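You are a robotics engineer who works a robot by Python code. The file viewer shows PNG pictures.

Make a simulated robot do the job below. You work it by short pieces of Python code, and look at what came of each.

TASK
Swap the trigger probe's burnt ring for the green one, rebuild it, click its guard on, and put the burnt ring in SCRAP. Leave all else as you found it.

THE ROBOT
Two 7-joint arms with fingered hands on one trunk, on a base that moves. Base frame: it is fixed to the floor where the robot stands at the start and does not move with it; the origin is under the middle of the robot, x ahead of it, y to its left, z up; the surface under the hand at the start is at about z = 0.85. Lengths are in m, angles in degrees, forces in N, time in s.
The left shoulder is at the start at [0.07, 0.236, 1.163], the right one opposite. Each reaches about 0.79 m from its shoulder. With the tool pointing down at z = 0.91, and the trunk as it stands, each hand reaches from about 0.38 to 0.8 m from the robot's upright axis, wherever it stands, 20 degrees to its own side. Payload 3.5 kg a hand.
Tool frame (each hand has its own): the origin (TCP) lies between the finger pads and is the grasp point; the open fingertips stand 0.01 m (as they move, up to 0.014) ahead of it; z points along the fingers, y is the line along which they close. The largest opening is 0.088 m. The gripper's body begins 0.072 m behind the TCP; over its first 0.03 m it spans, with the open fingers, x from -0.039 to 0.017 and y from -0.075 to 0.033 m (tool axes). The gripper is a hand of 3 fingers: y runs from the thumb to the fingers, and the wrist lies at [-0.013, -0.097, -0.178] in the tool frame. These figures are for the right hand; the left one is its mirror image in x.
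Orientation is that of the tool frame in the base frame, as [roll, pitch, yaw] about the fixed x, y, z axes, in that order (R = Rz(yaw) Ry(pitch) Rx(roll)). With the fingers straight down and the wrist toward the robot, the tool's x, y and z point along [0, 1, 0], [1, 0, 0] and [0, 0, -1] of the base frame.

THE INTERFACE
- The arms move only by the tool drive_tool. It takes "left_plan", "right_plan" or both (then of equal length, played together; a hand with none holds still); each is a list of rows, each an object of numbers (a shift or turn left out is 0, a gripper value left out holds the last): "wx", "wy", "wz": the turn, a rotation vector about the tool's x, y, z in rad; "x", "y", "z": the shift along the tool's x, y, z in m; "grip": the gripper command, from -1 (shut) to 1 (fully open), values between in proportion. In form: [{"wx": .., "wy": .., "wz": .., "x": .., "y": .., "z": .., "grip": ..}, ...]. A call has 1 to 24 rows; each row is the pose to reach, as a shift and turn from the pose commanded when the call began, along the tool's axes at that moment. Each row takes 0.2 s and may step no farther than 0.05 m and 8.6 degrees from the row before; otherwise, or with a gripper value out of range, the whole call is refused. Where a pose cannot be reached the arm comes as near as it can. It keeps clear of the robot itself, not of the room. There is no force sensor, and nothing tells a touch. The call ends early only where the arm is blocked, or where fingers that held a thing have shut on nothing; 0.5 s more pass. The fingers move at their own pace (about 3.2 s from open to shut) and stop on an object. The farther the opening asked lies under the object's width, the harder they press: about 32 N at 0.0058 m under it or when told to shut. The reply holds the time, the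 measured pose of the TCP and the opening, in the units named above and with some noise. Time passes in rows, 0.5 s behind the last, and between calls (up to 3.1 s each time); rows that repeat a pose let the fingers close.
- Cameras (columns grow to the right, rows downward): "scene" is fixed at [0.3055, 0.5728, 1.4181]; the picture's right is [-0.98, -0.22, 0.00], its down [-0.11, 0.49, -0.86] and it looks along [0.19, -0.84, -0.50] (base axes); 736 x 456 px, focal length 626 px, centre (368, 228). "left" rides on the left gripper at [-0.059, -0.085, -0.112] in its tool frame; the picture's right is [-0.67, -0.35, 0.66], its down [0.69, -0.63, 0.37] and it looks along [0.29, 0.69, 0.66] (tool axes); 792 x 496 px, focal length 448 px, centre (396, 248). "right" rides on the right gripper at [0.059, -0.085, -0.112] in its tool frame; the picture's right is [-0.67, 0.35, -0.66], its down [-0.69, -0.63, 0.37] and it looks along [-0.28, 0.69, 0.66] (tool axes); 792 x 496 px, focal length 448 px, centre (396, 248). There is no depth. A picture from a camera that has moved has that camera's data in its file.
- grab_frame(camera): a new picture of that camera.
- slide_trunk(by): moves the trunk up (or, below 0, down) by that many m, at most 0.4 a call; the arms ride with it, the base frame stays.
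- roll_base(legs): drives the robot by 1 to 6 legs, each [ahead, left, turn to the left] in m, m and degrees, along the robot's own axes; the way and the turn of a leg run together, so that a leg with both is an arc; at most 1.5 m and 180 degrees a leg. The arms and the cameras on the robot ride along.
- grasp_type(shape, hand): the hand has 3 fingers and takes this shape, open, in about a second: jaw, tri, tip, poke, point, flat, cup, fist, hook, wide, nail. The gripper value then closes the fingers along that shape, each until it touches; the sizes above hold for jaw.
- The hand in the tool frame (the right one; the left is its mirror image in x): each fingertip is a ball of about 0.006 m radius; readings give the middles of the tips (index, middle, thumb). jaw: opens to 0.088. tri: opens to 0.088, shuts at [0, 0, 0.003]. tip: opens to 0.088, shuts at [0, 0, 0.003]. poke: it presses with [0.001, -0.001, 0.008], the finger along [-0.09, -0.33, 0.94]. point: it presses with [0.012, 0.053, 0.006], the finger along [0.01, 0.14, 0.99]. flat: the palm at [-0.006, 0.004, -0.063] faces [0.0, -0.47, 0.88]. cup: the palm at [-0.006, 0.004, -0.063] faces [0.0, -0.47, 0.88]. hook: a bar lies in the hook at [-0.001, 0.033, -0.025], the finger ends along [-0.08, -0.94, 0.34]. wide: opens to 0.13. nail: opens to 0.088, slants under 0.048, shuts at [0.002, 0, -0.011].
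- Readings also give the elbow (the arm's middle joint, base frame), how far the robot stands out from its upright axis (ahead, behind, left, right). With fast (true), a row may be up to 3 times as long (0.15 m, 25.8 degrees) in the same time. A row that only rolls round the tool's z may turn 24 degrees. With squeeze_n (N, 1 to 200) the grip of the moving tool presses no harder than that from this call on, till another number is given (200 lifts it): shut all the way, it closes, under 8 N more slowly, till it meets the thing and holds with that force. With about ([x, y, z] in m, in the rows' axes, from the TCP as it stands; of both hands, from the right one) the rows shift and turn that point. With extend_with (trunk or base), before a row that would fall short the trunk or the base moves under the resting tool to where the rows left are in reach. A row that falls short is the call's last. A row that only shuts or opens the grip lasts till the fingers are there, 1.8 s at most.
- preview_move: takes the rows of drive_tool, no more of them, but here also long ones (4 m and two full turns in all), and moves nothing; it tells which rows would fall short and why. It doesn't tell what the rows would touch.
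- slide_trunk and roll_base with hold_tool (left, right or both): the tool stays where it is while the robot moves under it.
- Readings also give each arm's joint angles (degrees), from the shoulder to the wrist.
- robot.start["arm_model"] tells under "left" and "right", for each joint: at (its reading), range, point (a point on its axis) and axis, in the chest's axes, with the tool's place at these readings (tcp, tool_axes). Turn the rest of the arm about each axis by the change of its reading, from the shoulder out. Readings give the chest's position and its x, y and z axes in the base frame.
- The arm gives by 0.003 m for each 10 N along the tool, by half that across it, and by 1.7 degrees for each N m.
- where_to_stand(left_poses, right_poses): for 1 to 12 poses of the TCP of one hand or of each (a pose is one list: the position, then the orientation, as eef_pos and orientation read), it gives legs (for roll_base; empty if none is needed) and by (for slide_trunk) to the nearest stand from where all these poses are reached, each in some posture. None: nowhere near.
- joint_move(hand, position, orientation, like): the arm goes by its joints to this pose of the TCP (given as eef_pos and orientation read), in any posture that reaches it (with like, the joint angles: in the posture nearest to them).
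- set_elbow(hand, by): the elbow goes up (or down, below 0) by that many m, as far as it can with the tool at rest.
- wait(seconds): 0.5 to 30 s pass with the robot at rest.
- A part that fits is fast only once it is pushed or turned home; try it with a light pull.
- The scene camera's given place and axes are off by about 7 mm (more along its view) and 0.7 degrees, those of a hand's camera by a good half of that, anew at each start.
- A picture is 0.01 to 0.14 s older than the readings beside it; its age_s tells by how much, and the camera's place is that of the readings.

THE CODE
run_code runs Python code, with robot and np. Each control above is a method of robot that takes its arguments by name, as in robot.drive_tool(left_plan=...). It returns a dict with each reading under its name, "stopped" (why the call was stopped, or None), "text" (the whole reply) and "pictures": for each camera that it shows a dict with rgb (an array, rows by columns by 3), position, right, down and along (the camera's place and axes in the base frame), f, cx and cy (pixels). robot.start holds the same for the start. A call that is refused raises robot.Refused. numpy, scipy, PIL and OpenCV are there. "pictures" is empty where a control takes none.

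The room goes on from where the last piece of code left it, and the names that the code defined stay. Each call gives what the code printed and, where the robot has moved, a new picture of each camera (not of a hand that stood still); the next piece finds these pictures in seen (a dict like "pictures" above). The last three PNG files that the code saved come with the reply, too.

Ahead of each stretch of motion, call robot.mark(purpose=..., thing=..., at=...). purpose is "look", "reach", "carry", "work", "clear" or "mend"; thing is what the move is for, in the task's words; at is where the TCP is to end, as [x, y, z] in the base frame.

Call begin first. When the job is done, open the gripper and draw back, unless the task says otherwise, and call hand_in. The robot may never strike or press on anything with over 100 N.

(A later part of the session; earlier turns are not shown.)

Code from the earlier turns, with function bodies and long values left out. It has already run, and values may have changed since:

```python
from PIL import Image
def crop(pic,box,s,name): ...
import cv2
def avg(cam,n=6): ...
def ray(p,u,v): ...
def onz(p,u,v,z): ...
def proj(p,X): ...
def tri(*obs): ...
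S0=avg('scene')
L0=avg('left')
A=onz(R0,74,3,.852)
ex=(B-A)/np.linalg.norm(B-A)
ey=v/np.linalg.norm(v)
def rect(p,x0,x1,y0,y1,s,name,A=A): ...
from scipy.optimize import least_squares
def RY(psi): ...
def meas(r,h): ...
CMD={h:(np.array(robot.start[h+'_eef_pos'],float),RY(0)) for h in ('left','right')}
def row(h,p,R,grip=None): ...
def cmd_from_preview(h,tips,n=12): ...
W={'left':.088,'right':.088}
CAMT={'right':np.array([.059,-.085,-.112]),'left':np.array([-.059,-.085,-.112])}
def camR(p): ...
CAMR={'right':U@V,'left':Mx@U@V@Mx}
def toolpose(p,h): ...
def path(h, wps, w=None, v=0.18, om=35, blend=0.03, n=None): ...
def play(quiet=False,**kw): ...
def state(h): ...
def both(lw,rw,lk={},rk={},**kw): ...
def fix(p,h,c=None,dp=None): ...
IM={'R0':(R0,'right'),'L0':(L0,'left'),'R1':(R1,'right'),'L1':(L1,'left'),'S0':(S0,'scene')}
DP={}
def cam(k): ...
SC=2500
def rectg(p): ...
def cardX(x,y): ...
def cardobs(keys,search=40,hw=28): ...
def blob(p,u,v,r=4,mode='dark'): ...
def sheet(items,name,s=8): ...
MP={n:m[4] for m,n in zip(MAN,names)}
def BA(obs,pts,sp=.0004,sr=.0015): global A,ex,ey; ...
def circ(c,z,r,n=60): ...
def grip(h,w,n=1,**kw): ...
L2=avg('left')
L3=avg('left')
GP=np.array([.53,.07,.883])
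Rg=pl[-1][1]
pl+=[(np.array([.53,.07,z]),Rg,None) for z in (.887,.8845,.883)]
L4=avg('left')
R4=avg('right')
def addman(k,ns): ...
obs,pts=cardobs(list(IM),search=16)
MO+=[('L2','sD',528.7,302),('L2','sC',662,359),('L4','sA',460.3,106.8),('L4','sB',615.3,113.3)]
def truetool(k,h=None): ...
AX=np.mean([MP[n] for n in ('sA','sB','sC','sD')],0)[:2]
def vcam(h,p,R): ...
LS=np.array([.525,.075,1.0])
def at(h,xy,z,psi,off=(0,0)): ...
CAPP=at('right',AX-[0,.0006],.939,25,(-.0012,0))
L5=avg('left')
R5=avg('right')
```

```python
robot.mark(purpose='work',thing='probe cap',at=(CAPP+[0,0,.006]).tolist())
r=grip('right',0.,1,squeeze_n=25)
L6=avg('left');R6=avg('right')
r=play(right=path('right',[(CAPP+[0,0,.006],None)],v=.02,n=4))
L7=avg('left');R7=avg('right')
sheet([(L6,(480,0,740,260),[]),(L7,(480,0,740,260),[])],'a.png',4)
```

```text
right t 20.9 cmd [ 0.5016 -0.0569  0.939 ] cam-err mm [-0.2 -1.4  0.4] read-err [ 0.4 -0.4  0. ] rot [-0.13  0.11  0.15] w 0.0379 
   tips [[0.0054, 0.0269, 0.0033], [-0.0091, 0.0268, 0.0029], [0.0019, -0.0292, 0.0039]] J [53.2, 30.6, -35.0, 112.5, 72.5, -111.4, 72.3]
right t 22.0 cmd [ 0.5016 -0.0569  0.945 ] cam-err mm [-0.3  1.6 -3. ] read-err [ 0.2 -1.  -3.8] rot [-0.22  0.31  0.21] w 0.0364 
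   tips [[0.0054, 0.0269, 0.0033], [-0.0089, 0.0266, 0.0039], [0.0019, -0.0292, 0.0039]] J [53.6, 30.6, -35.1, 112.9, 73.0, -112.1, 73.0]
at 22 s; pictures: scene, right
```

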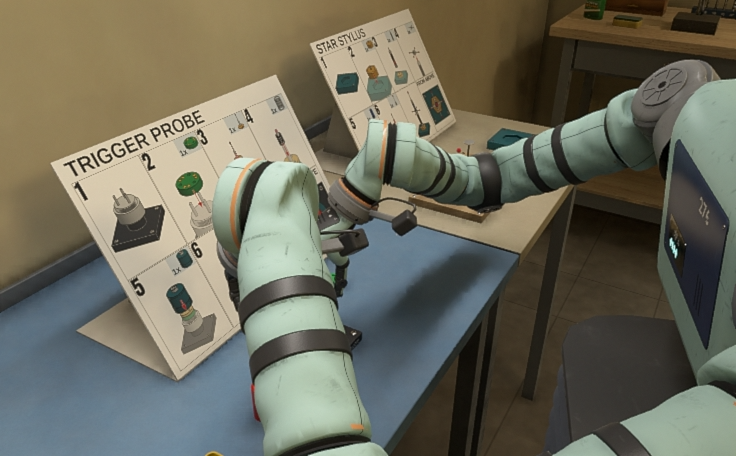

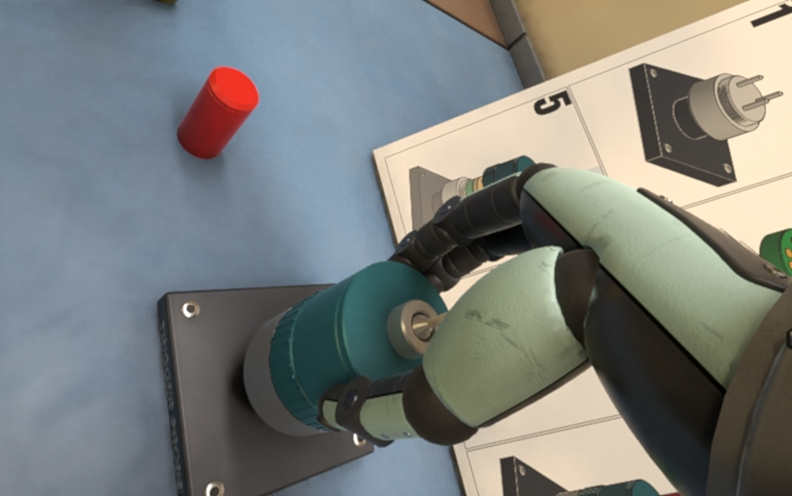

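View /workdir/runs/start0/a.png

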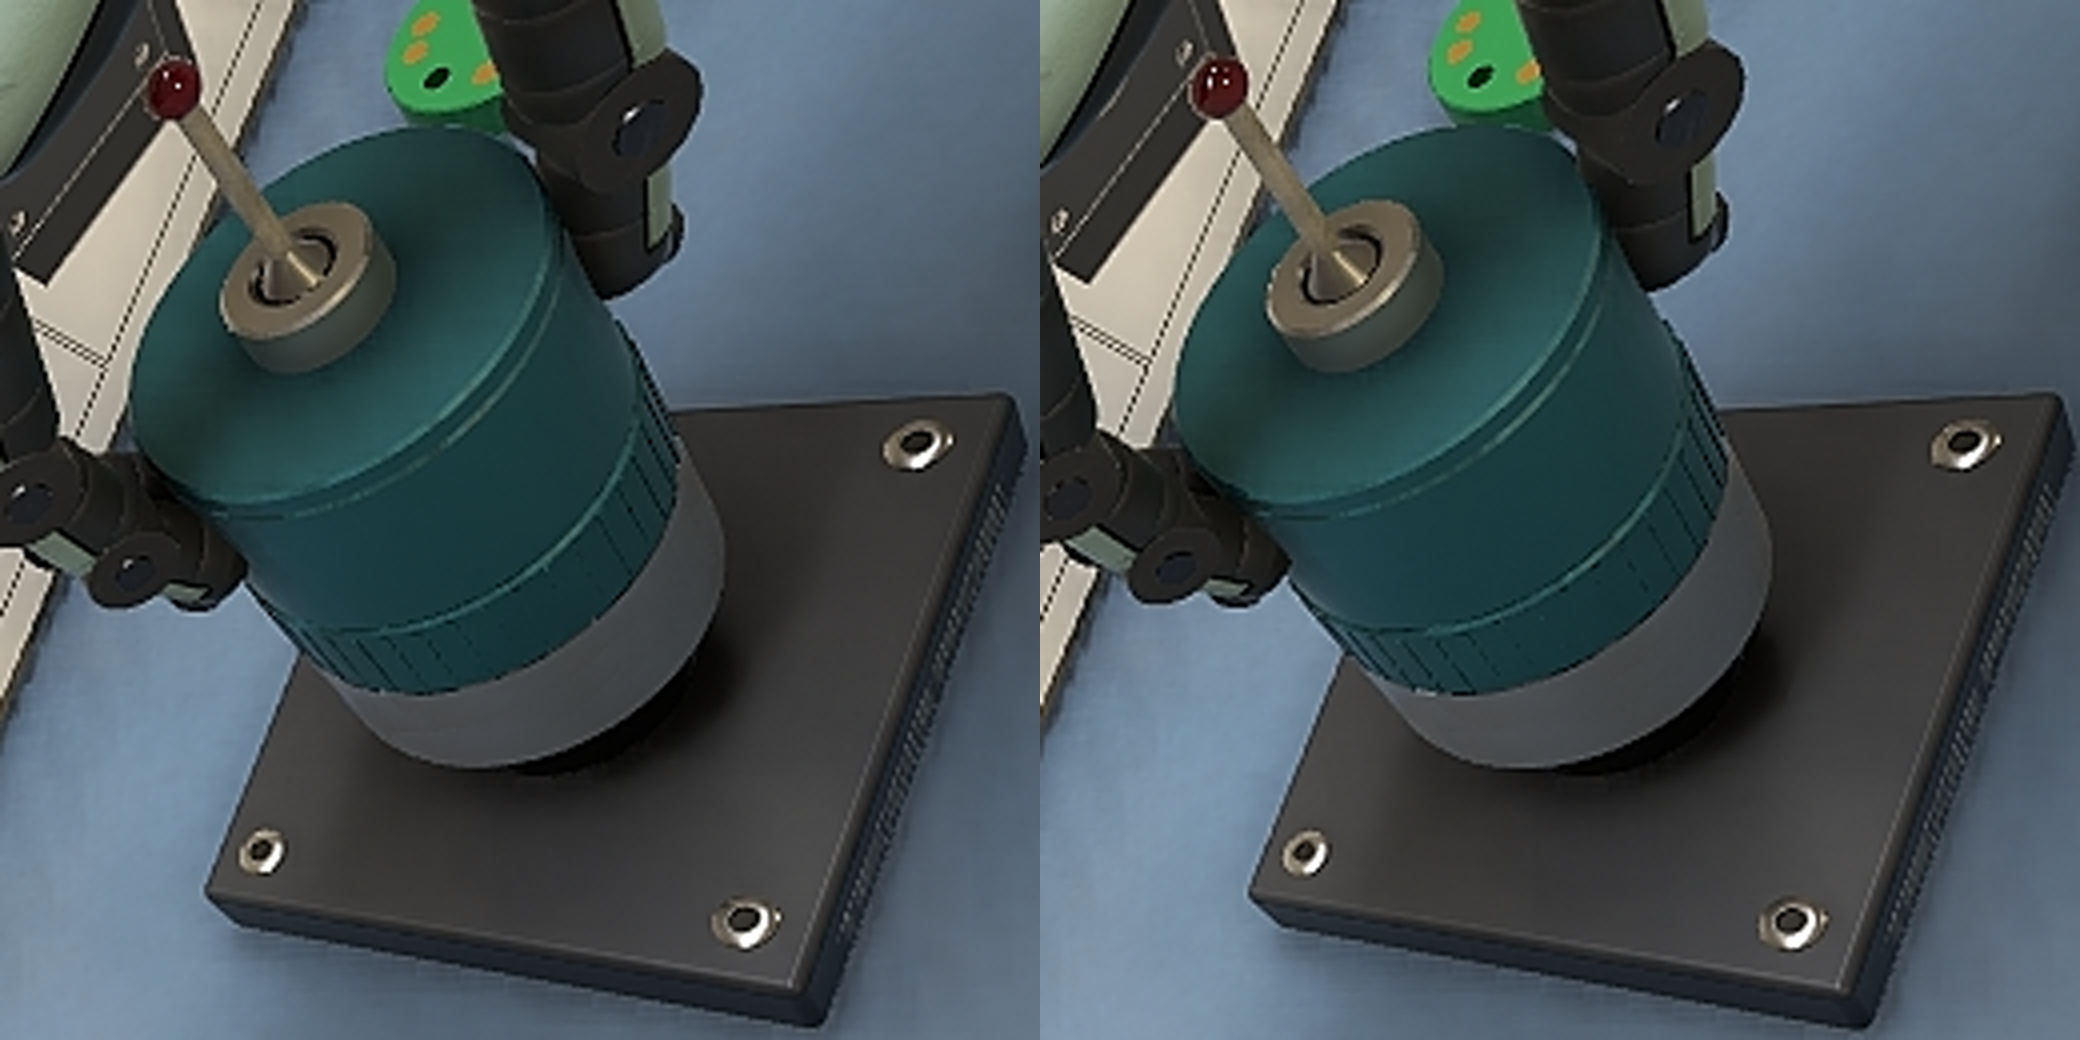

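```python
AXR=AX-[0,.0002]
def capp(z,psi): return (at('right',AXR,z,psi,(-.0008,0)),RY(psi),None)
robot.mark(purpose='work',thing='probe cap',at=capp(.943,55)[0].tolist())
r=play(right=[capp(.943,a) for a in (26,29,34,40,46,52,55)])
L8=avg('left');R8=avg('right')
sheet([(L7,(480,0,740,260),[]),(L8,(480,0,740,260),[])],'a.png',4)
print([l for l in r['text'].split('\n') if 'allow' in l])
```

```text
right t 23.8 cmd [ 0.5014 -0.0572  0.943 ] cam-err mm [-1.6  0.5 -2.7] read-err [-0.9  0.4 -2. ] rot [ 0.11 -0.14 -0.05] w 0.0356 
   tips [[0.0049, 0.0252, 0.0027], [-0.008, 0.0268, 0.0042], [-0.0017, -0.0297, 0.0034]] J [52.2, 32.1, -29.9, 106.5, 86.4, -99.6, 33.2]
["right joints allow a turn about the tool's z of: [70.0, -110.0]"]
at 24 s; pictures: scene, right
```

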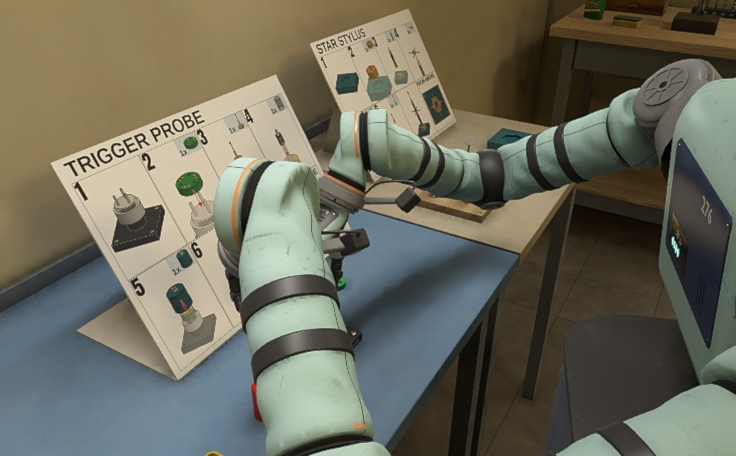

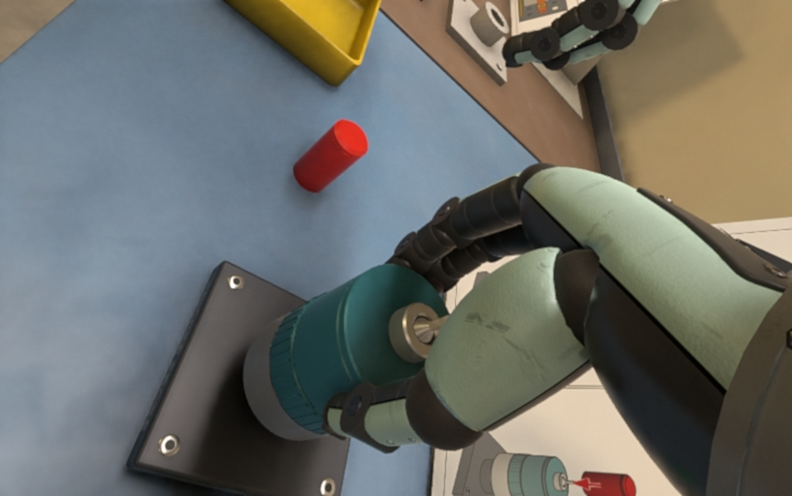

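View /workdir/runs/start0/a.png

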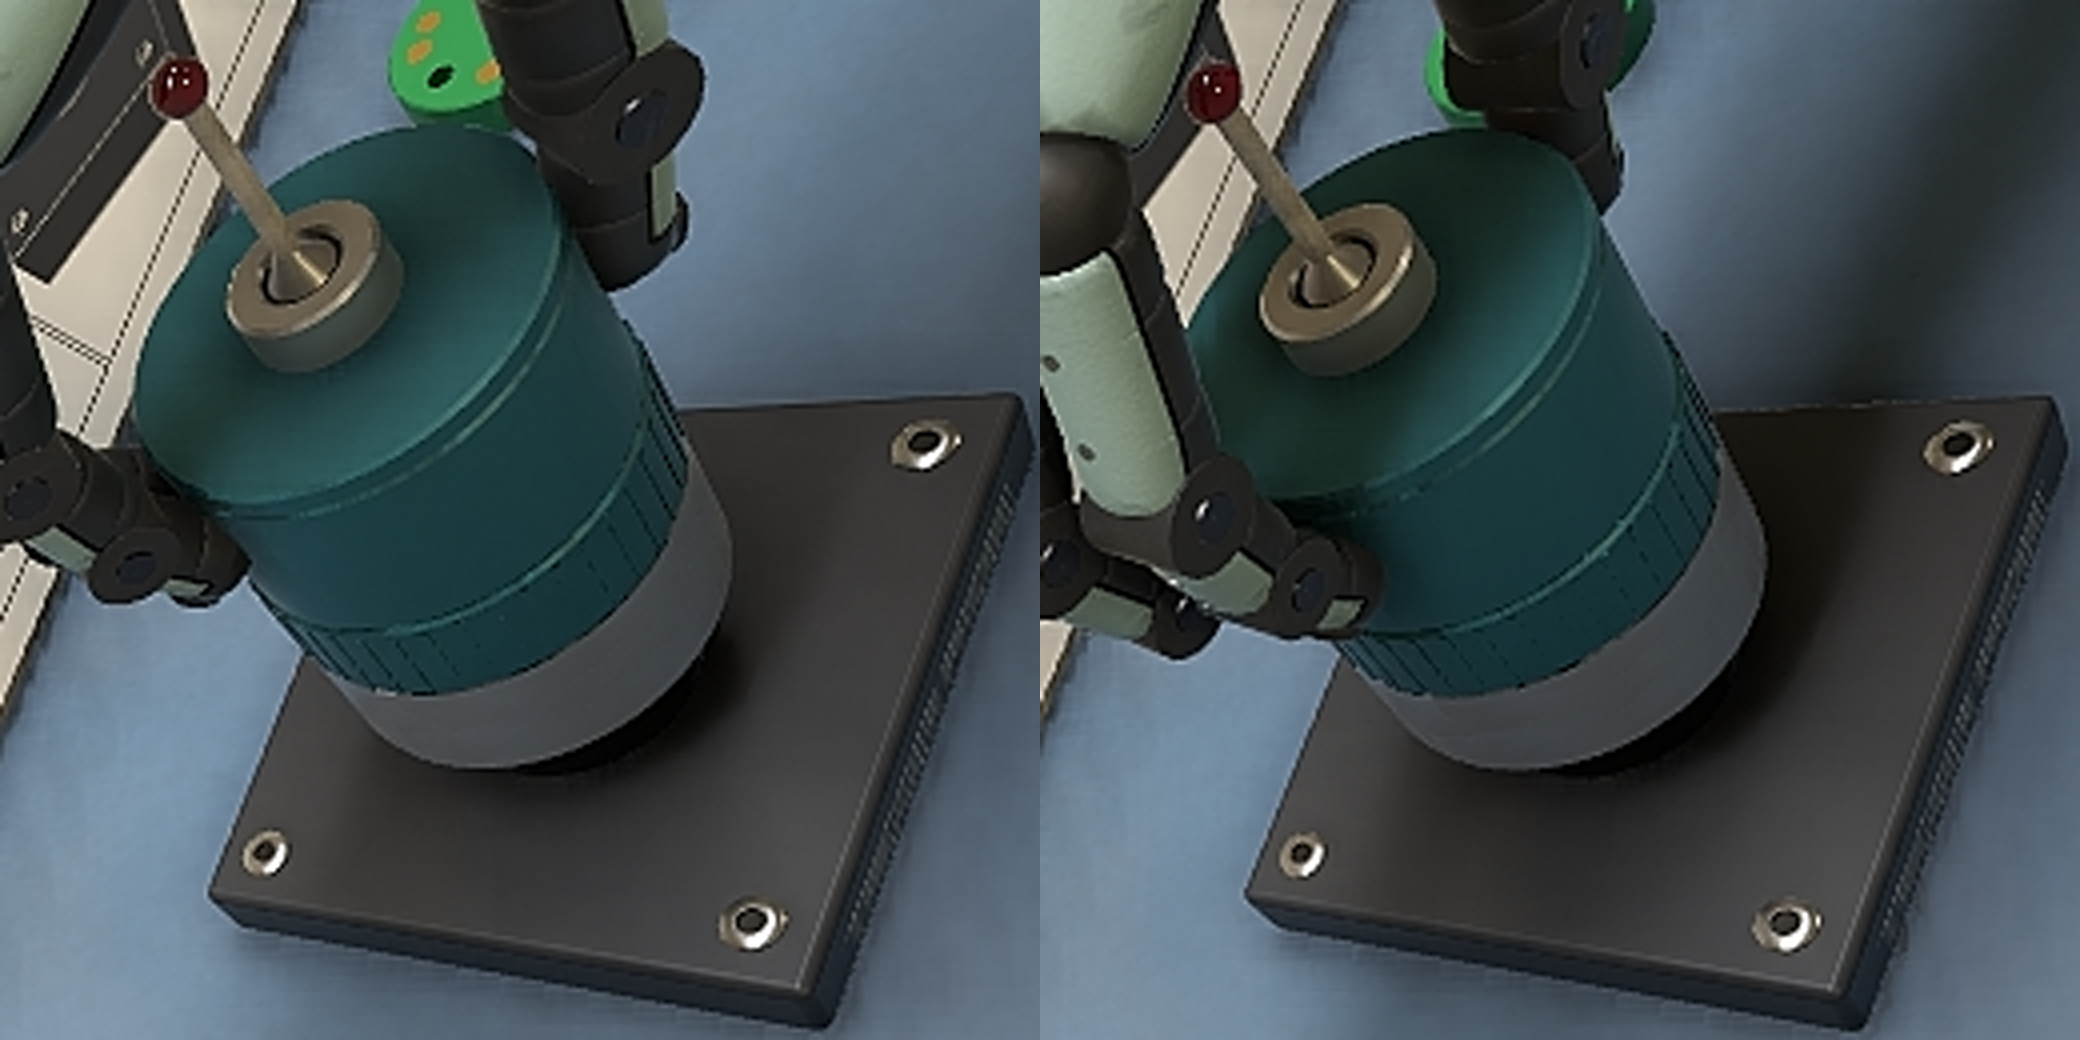

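```python
def fitpose(k,obs2):
    p,h=IM[k]
    f=lambda d:np.concatenate([((proj(fix(p,h,dp=d),np.array([o[0] for o in obs2]))-np.array([o[1] for o in obs2]))/.25).ravel(),d/np.array([.001]*3+[.002]*3)])
    s=least_squares(f,DP.get(k,np.zeros(6)),loss='soft_l1',x_scale=1e-3); DP[k]=s.x; return np.median(np.abs(s.fun[:-6]))*.25
IM.update({'L5':(L5,'left'),'R5':(R5,'right')})
obs,pts=cardobs(list(IM),search=16)
MO+=[('L5','sA',480+261/4,850/4),('L5','sB',480+743/4,919/4),('L5','sC',480+916/4,441/4)]
BA(obs+MO,{**pts,**MP},sp=.0007,sr=.0015)
REF={k:rectg(cam(k)) for k in ('R1','L1','L5','L2','R0')}
REFP=[(o[0],pts[o[1]]) for o in obs if o[0] in REF]
def locate(k,p,h,extra=[],search=14,hw=28):
    IM2[k]=(p,h); IM[k]=(p,h); DP.pop(k,None)
    G=rectg(cam(k));o2=list(extra)
    for ref,X in REFP:
        x=int(((X-A)@ex+.02)*SC);y=int(((X-A)@ey+.02)*SC)
        if min(x,y)<hw+search or x>=G.shape[1]-hw-search or y>=G.shape[0]-hw-search: continue
        m=cv2.matchTemplate(G[y-hw-search:y+hw+search+1,x-hw-search:x+hw+search+1],REF[ref][y-hw:y+hw+1,x-hw:x+hw+1],cv2.TM_CCOEFF_NORMED)
        _,mv,_,(i,j)=cv2.minMaxLoc(m)
        if mv>.955 and 0<i<2*search and 0<j<2*search:
            dx=.5*(m[j,i-1]-m[j,i+1])/(m[j,i-1]-2*mv+m[j,i+1]);dy=.5*(m[j-1,i]-m[j+1,i])/(m[j-1,i]-2*mv+m[j+1,i])
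            if np.isfinite(dx+dy): o2.append((cardX(x,y),proj(cam(k),cardX(x+i-search+dx,y+j-search+dy))))
    e=fitpose(k,o2) if o2 else -1; c=cam(k); c['tool']=truetool(k) if o2 else toolpose(p,h); IM.pop(k)
    print(k,'n',len(o2),'res %.2f'%e,'tool',c['tool'][0]); return c
IM2={}
AX=np.mean([MP[n] for n in ('sA','sB','sC','sD')],0)[:2]; print(AX)
C={k:locate(k,p,h) for k,p,h in (('L6',L6,'left'),('L7',L7,'left'),('L8',L8,'left'),('R6',R6,'right'),('R7',R7,'right'),('R8',R8,'right'))}
def unwrap(c,a0,a1,r=.0253,z0=.893,z1=.922):
    a=np.radians(np.arange(a0,a1,.1));z=np.arange(z1,z0,-.00015)
    X=np.stack(np.broadcast_arrays(AX[0]+r*np.cos(a)[None],AX[1]+r*np.sin(a)[None],z[:,None]),-1)
    uv=proj(c,X).astype(np.float32)-.5
    return np.clip(cv2.remap(c['rgb'],uv[...,0],uv[...,1],cv2.INTER_CUBIC)*2.2,0,255).astype(np.uint8)
Image.fromarray(np.vstack([unwrap(C[k],45,185) for k in ('L6','L7','L8')]+[unwrap(C['R7'],100,240),unwrap(C['R8'],130,270)])).save('a.png')
```

```text
left [-0.4  0.9  2.3  2.3 -4.5 -5.7] +- [1.3 1.1 1.3 2.  2.1 1.9]
right [-1.3 -2.5 -4.5  3.7  3.9  8.3] +- [1.3 1.1 1.3 2.1 1.9 2. ]
scene [-2.4  4.2  7.8  4.9 18.1 -2.1] +- [2.3 2.3 2.2 2.4 2.9 2.4]
R0 83 med px 0.15 [ 0.4  0.3  0.2  0.1 -0.6  0.8]
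L0 13 med px 0.15 [-0.1  0.3 -0.   0.7  0.3  0.6]
R1 125 med px 0.15 [-0.3 -0.1 -0.1 -0.  -0.5 -1.3]
L1 64 med px 0.08 [-0.1 -1.1 -0.3 -0.7  0.6 -0.3]
S0 123 med px 0.07 [ 0.  -0.1 -0.1 -0.2  0.3 -0.4]
L2 54 med px 0.10 [ 0.2  1.2  0.3 -0.2 -0.3  0.3]
L3 58 med px 0.11 [ 1.1  0.2 -1.2  0.4  0.3  1.2]
L4 19 med px 0.18 [-0.2 -0.7 -0.3  0.4  0.5 -0.7]
R4 121 med px 0.15 [-0.  -0.6  0.1  0.4  0.2 -0.7]
L5 53 med px 0.12 [-0.9  0.2  1.3 -1.2 -1.1 -0.7]
R5 21 med px 0.13 [0.  0.4 0.1 0.1 0.4 0.7]
h0 [ 0.5249 -0.1938  0.8601] [1.  1.  1.9]
h1 [ 0.5041 -0.1994  0.86  ] [1.  1.  1.9]
h2 [ 0.5193 -0.2146  0.8601] [1.  1.  1.9]
sA [ 0.5473 -0.0354  0.8656] [1.  0.9 1.8]
sB [ 0.4795 -0.0122  0.8655] [0.9 0.9 1.8]
sC [ 0.4565 -0.0806  0.8655] [0.9 0.9 1.8]
sD [ 0.5245 -0.1037  0.8655] [1.  0.9 1.8]
[ 0.502 -0.058]
L6 n 127 res 0.09 tool [0.5247 0.0757 1.0003]
L7 n 128 res 0.10 tool [0.5257 0.0752 1.0001]
L8 n 117 res 0.08 tool [0.5247 0.075  1.0004]
R6 n 43 res 0.23 tool [ 0.5017 -0.0583  0.9394]
R7 n 42 res 0.18 tool [ 0.5016 -0.0581  0.9413]
R8 n 6 res 0.10 tool [ 0.5003 -0.0566  0.9413]
at 24 s; pictures: a.png
```

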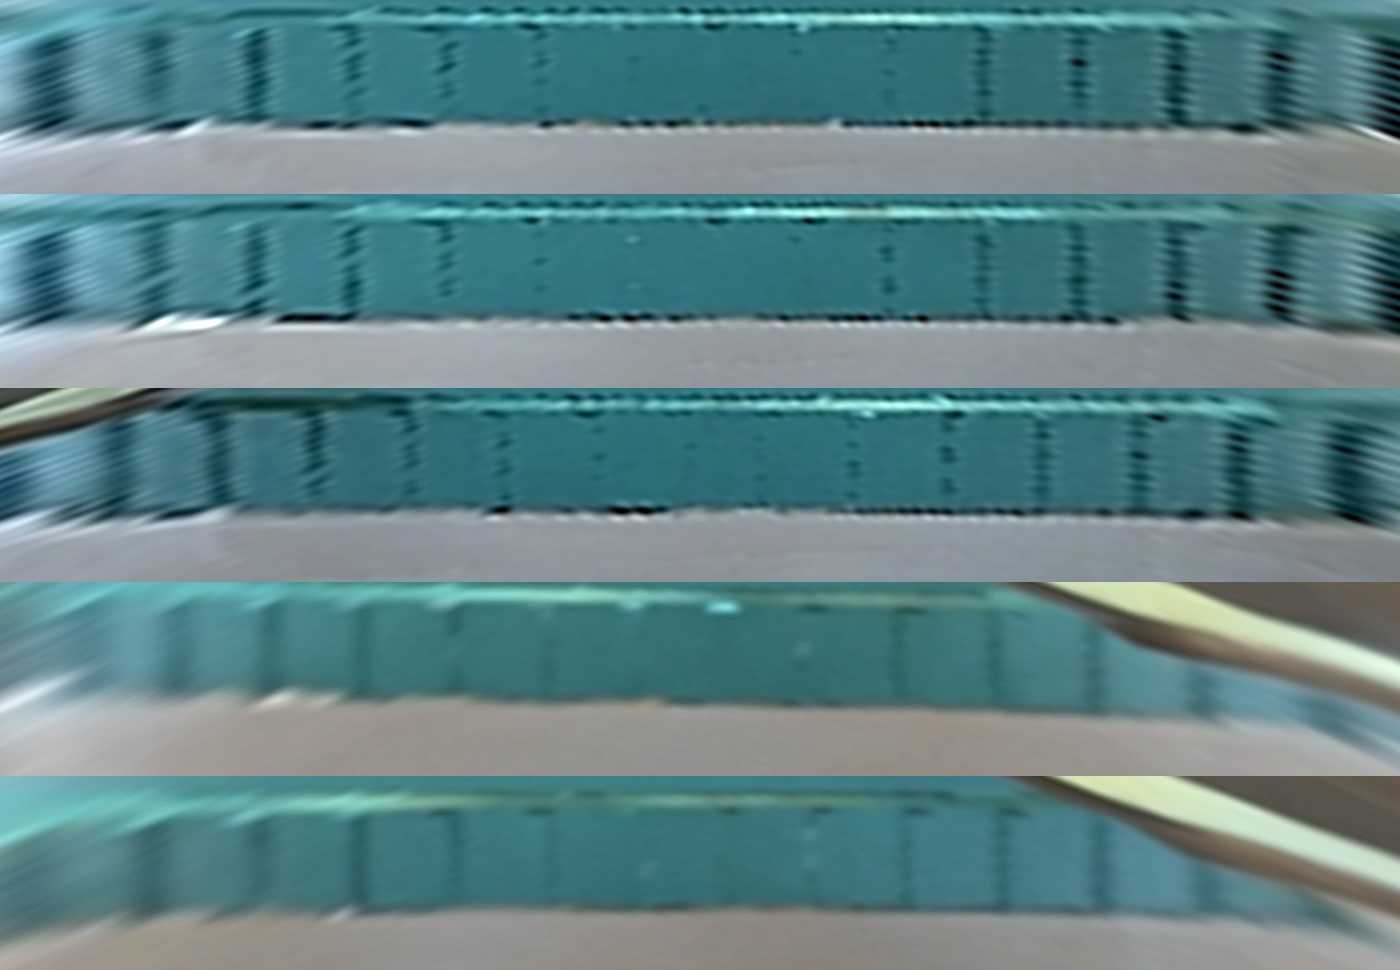

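```python
AXR=np.array([.5020,-.0579])
robot.mark(purpose='work',thing='probe cap',at=capp(.944,120)[0].tolist())
angs=(58,64,72,80,88,96,104,112,117,120)
r=play(right=[capp(.943+.001*(a-55)/65,a) for a in angs])
L9=avg('left');R9=avg('right')
C['L9']=locate('L9',L9,'left')
sheet([(L8,(480,0,740,260),[]),(L9,(480,0,740,260),[])],'a.png',4)
Image.fromarray(np.vstack([unwrap(C[k],45,185) for k in ('L7','L8','L9')])).save('b.png')
print([l for l in r['text'].split('\n') if 'allow' in l])
```

```text
right t 26.1 cmd [ 0.5013 -0.0583  0.944 ] cam-err mm [-0.4 -0.9 -2.8] read-err [-0.4 -0.9 -2.7] rot [ 0.35 -0.11  0.04] w 0.0357 
   tips [[0.006, 0.0266, 0.0031], [-0.008, 0.0268, 0.0042], [0.0015, -0.0313, 0.0028]] J [65.4, 27.4, -32.5, 75.8, 132.7, -122.8, -25.8]
L9 n 130 res 0.08 tool [0.5249 0.0748 1.0001]
["right joints allow a turn about the tool's z of: [140.0, -40.0]"]
at 26 s; pictures: scene, right, b.png
```

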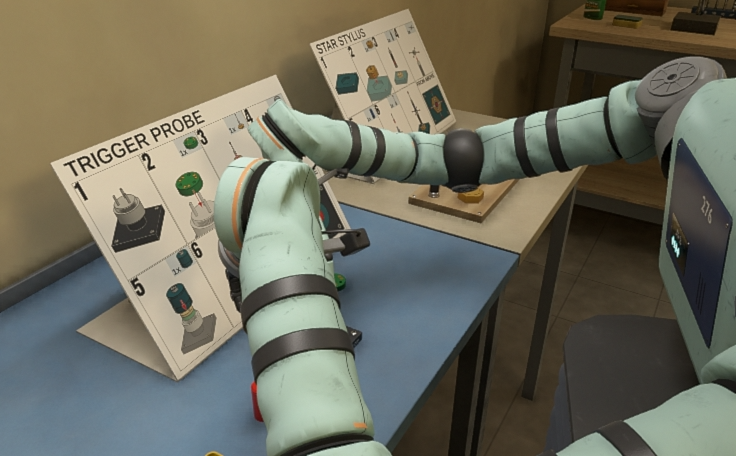

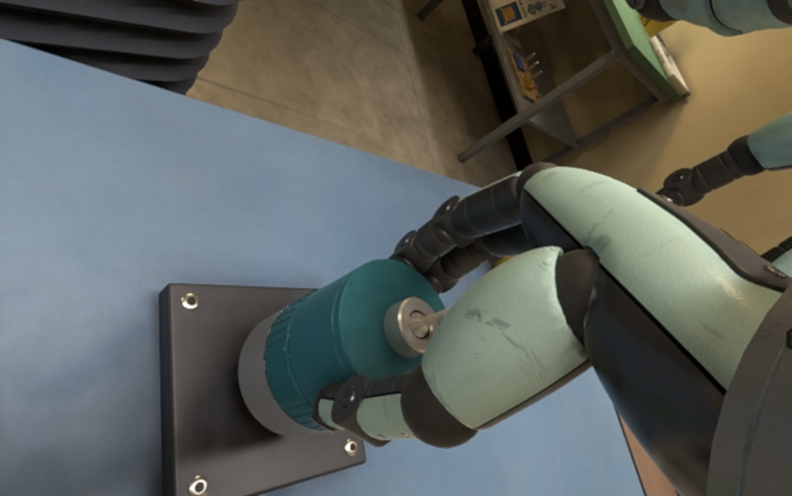

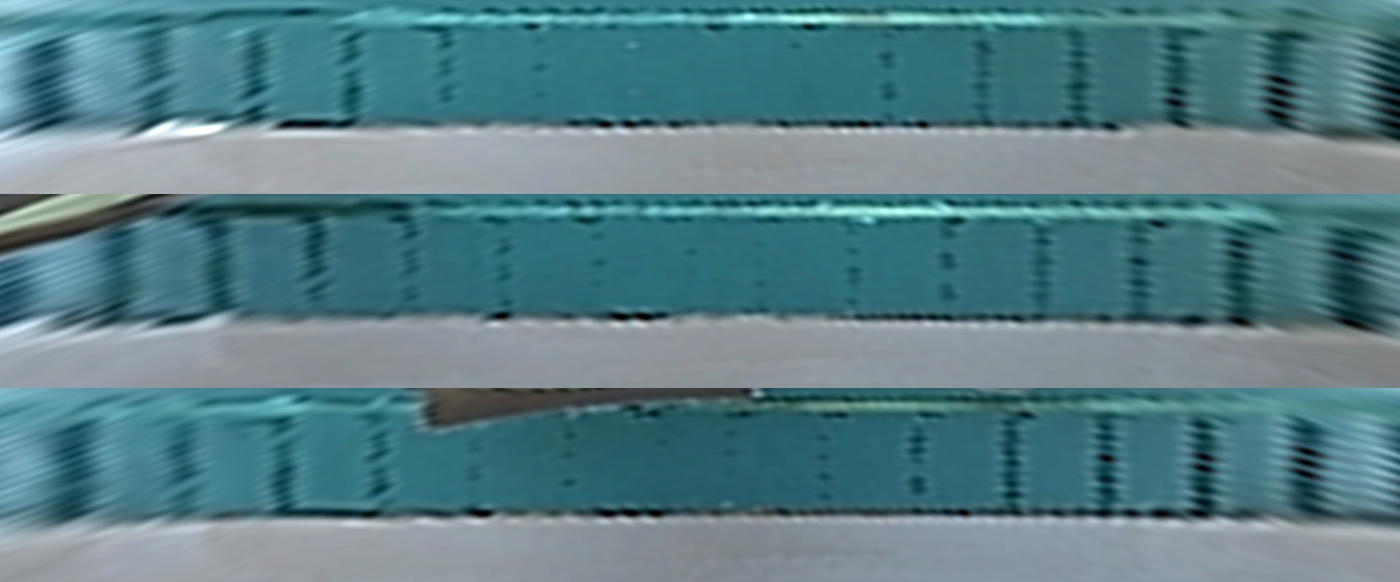

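View /workdir/runs/start0/a.png

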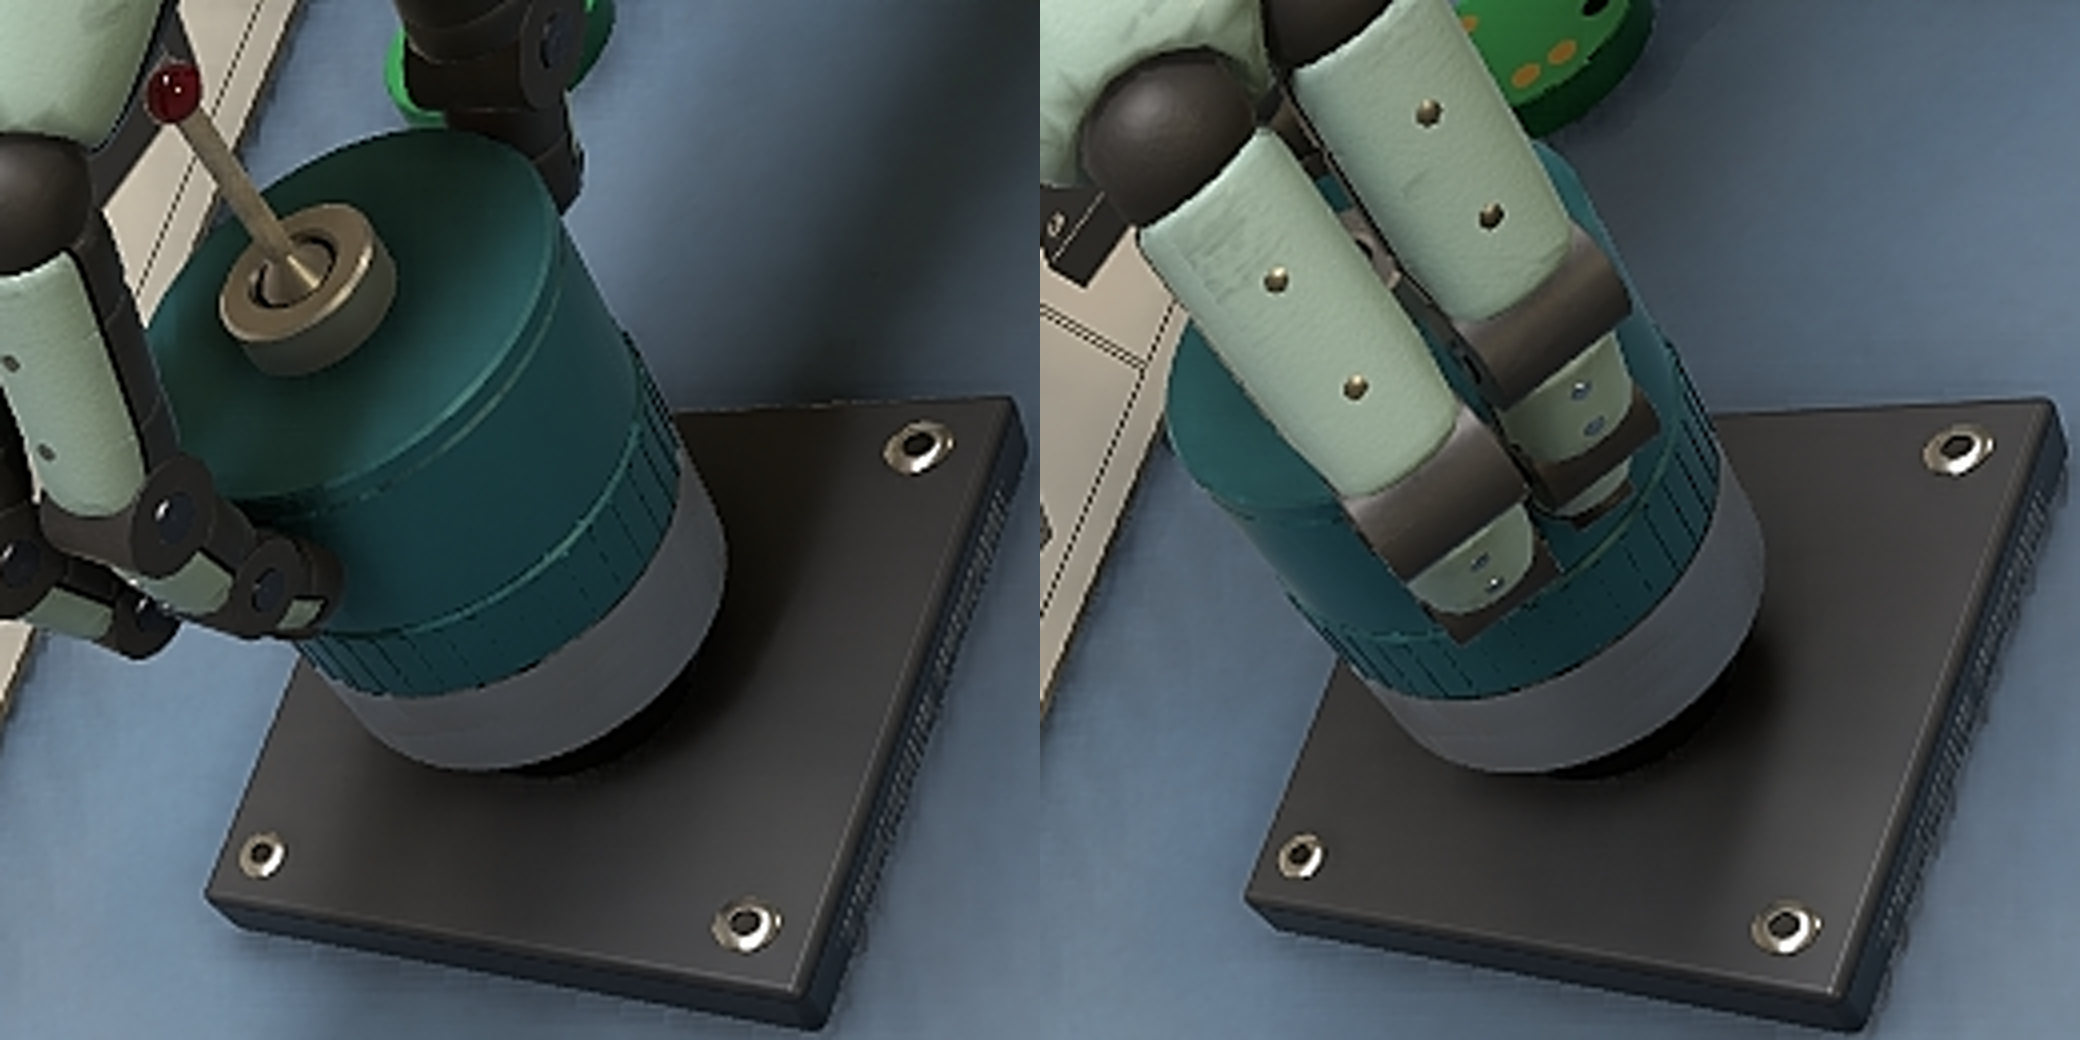

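```python
print(robot.preview_move(right_plan=[row('right',*capp(z,120)[:2]) for z in (.96,1.,1.05)])['text'][:60])
robot.mark(purpose='work',thing='probe cap',at=capp(.952,120)[0].tolist())
r=play(right=[capp(z,120) for z in (.946,.948,.950,.952)],squeeze_n=32)
L10=avg('left');R10=avg('right')
sheet([(L10,(480,0,740,260),[]),(R10,(200,220,460,480),[])],'a.png',3.5)
```

```text
every row is in reach
right fingertips at the last pose, as 
right t 27.3 cmd [ 0.5013 -0.0583  0.952 ] cam-err mm [-0.8 -0.8 -7.3] read-err [-0.  -0.6 -8.6] rot [0.33 0.06 0.08] w 0.0334 
   tips [[0.0064, 0.024, 0.0023], [-0.008, 0.0268, 0.0042], [0.0027, -0.0283, 0.0024]] J [65.8, 27.8, -32.8, 76.4, 133.4, -122.9, -25.1]
at 27 s; pictures: scene, right, a.png
```

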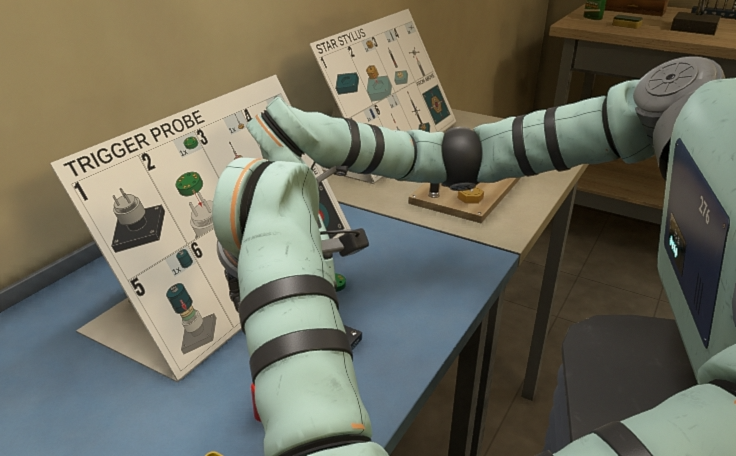

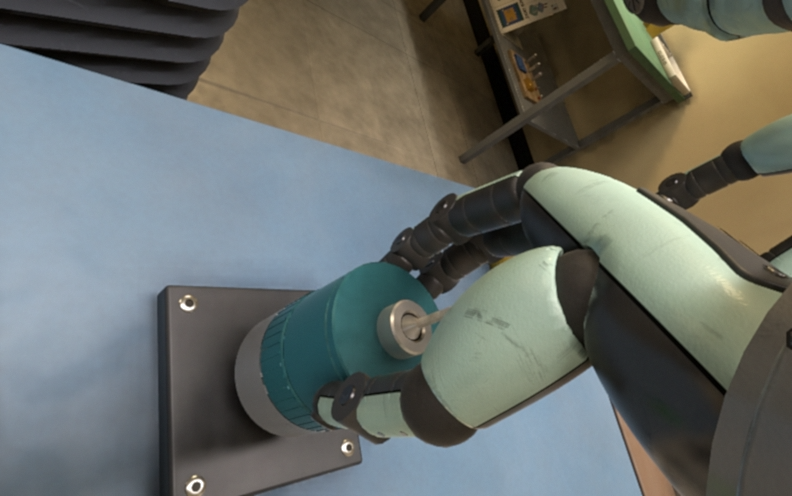

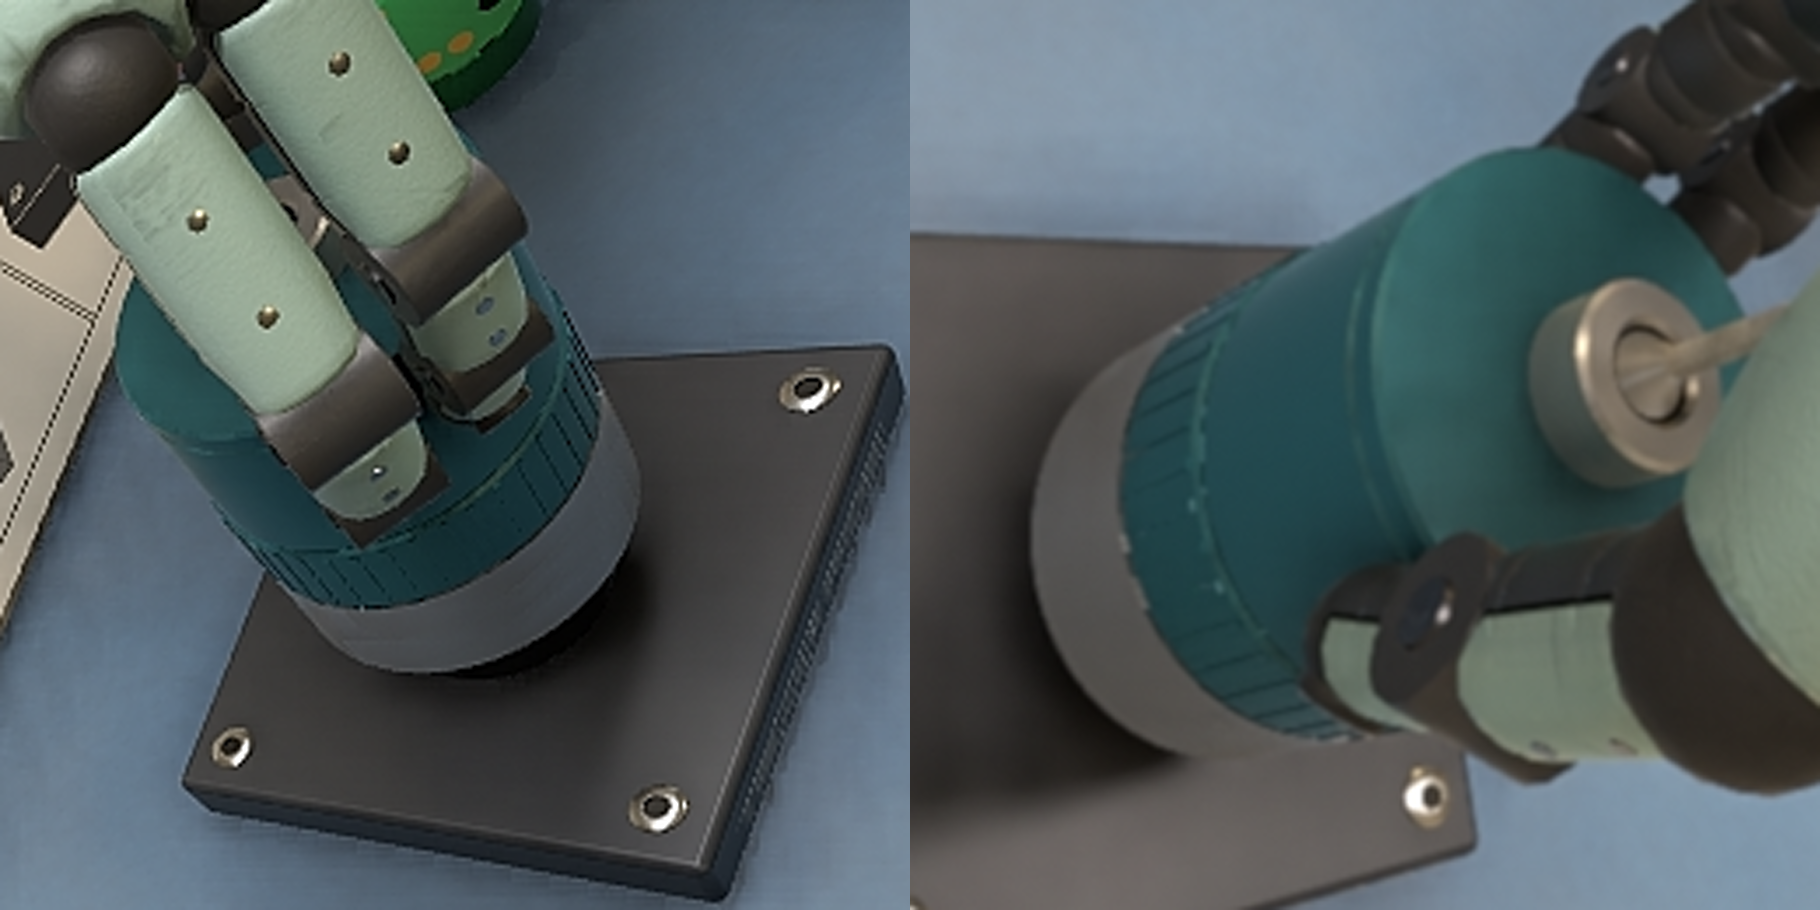

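```python
C['L10']=locate('L10',L10,'left');C['L5']=locate('L5b',L5,'left')
def edgez(c,a0,a1,r,z0,z1,ch):
    a=np.radians(np.arange(a0,a1,.1));z=np.arange(z0,z1,.00002)
    X=np.stack(np.broadcast_arrays(AX[0]+r*np.cos(a)[None],AX[1]+r*np.sin(a)[None],z[:,None]),-1)
    uv=proj(c,X)-.5
    from scipy.ndimage import map_coordinates,gaussian_filter1d
    p=map_coordinates(c['rgb'][...,ch].astype(float),[uv[...,1],uv[...,0]],order=1).mean(1)
    g=np.abs(gaussian_filter1d(p,15,order=1)); return round(z[np.argmax(g)]*1e3,2)
for k in ('L5','L6','L7','L8','L9','L10'):
    c=C[k]; a=edgez(c,100,150,.0253,.899,.907,0); b=edgez(c,100,150,.0253,.876,.888,2); d=edgez(c,0,30,.025,.943,.953,0)
    print(k,'cap foot',a,'body foot',b,'diff %.2f'%(a-b),'cap top',d)
crop(S0,(300,0,480,190),7,'a.png');crop(L0,(0,70,190,260),6,'b.png');crop(L5,(200,0,360,120),9,'c.png')
```

```text
L10 n 130 res 0.07 tool [0.5257 0.075  1.    ]
L5b n 121 res 0.09 tool [0.5248 0.0757 1.0005]
L5 cap foot 902.98 body foot 881.72 diff 21.26 cap top 950.58
L6 cap foot 903.04 body foot 881.84 diff 21.20 cap top 950.48
L7 cap foot 902.96 body foot 881.76 diff 21.20 cap top 950.56
L8 cap foot 903.12 body foot 881.92 diff 21.20 cap top 950.22
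L9 cap foot 902.84 body foot 881.64 diff 21.20 cap top 950.54
L10 cap foot 902.98 body foot 881.76 diff 21.22 cap top 950.78
at 27 s; pictures: a.png, b.png, c.png
```

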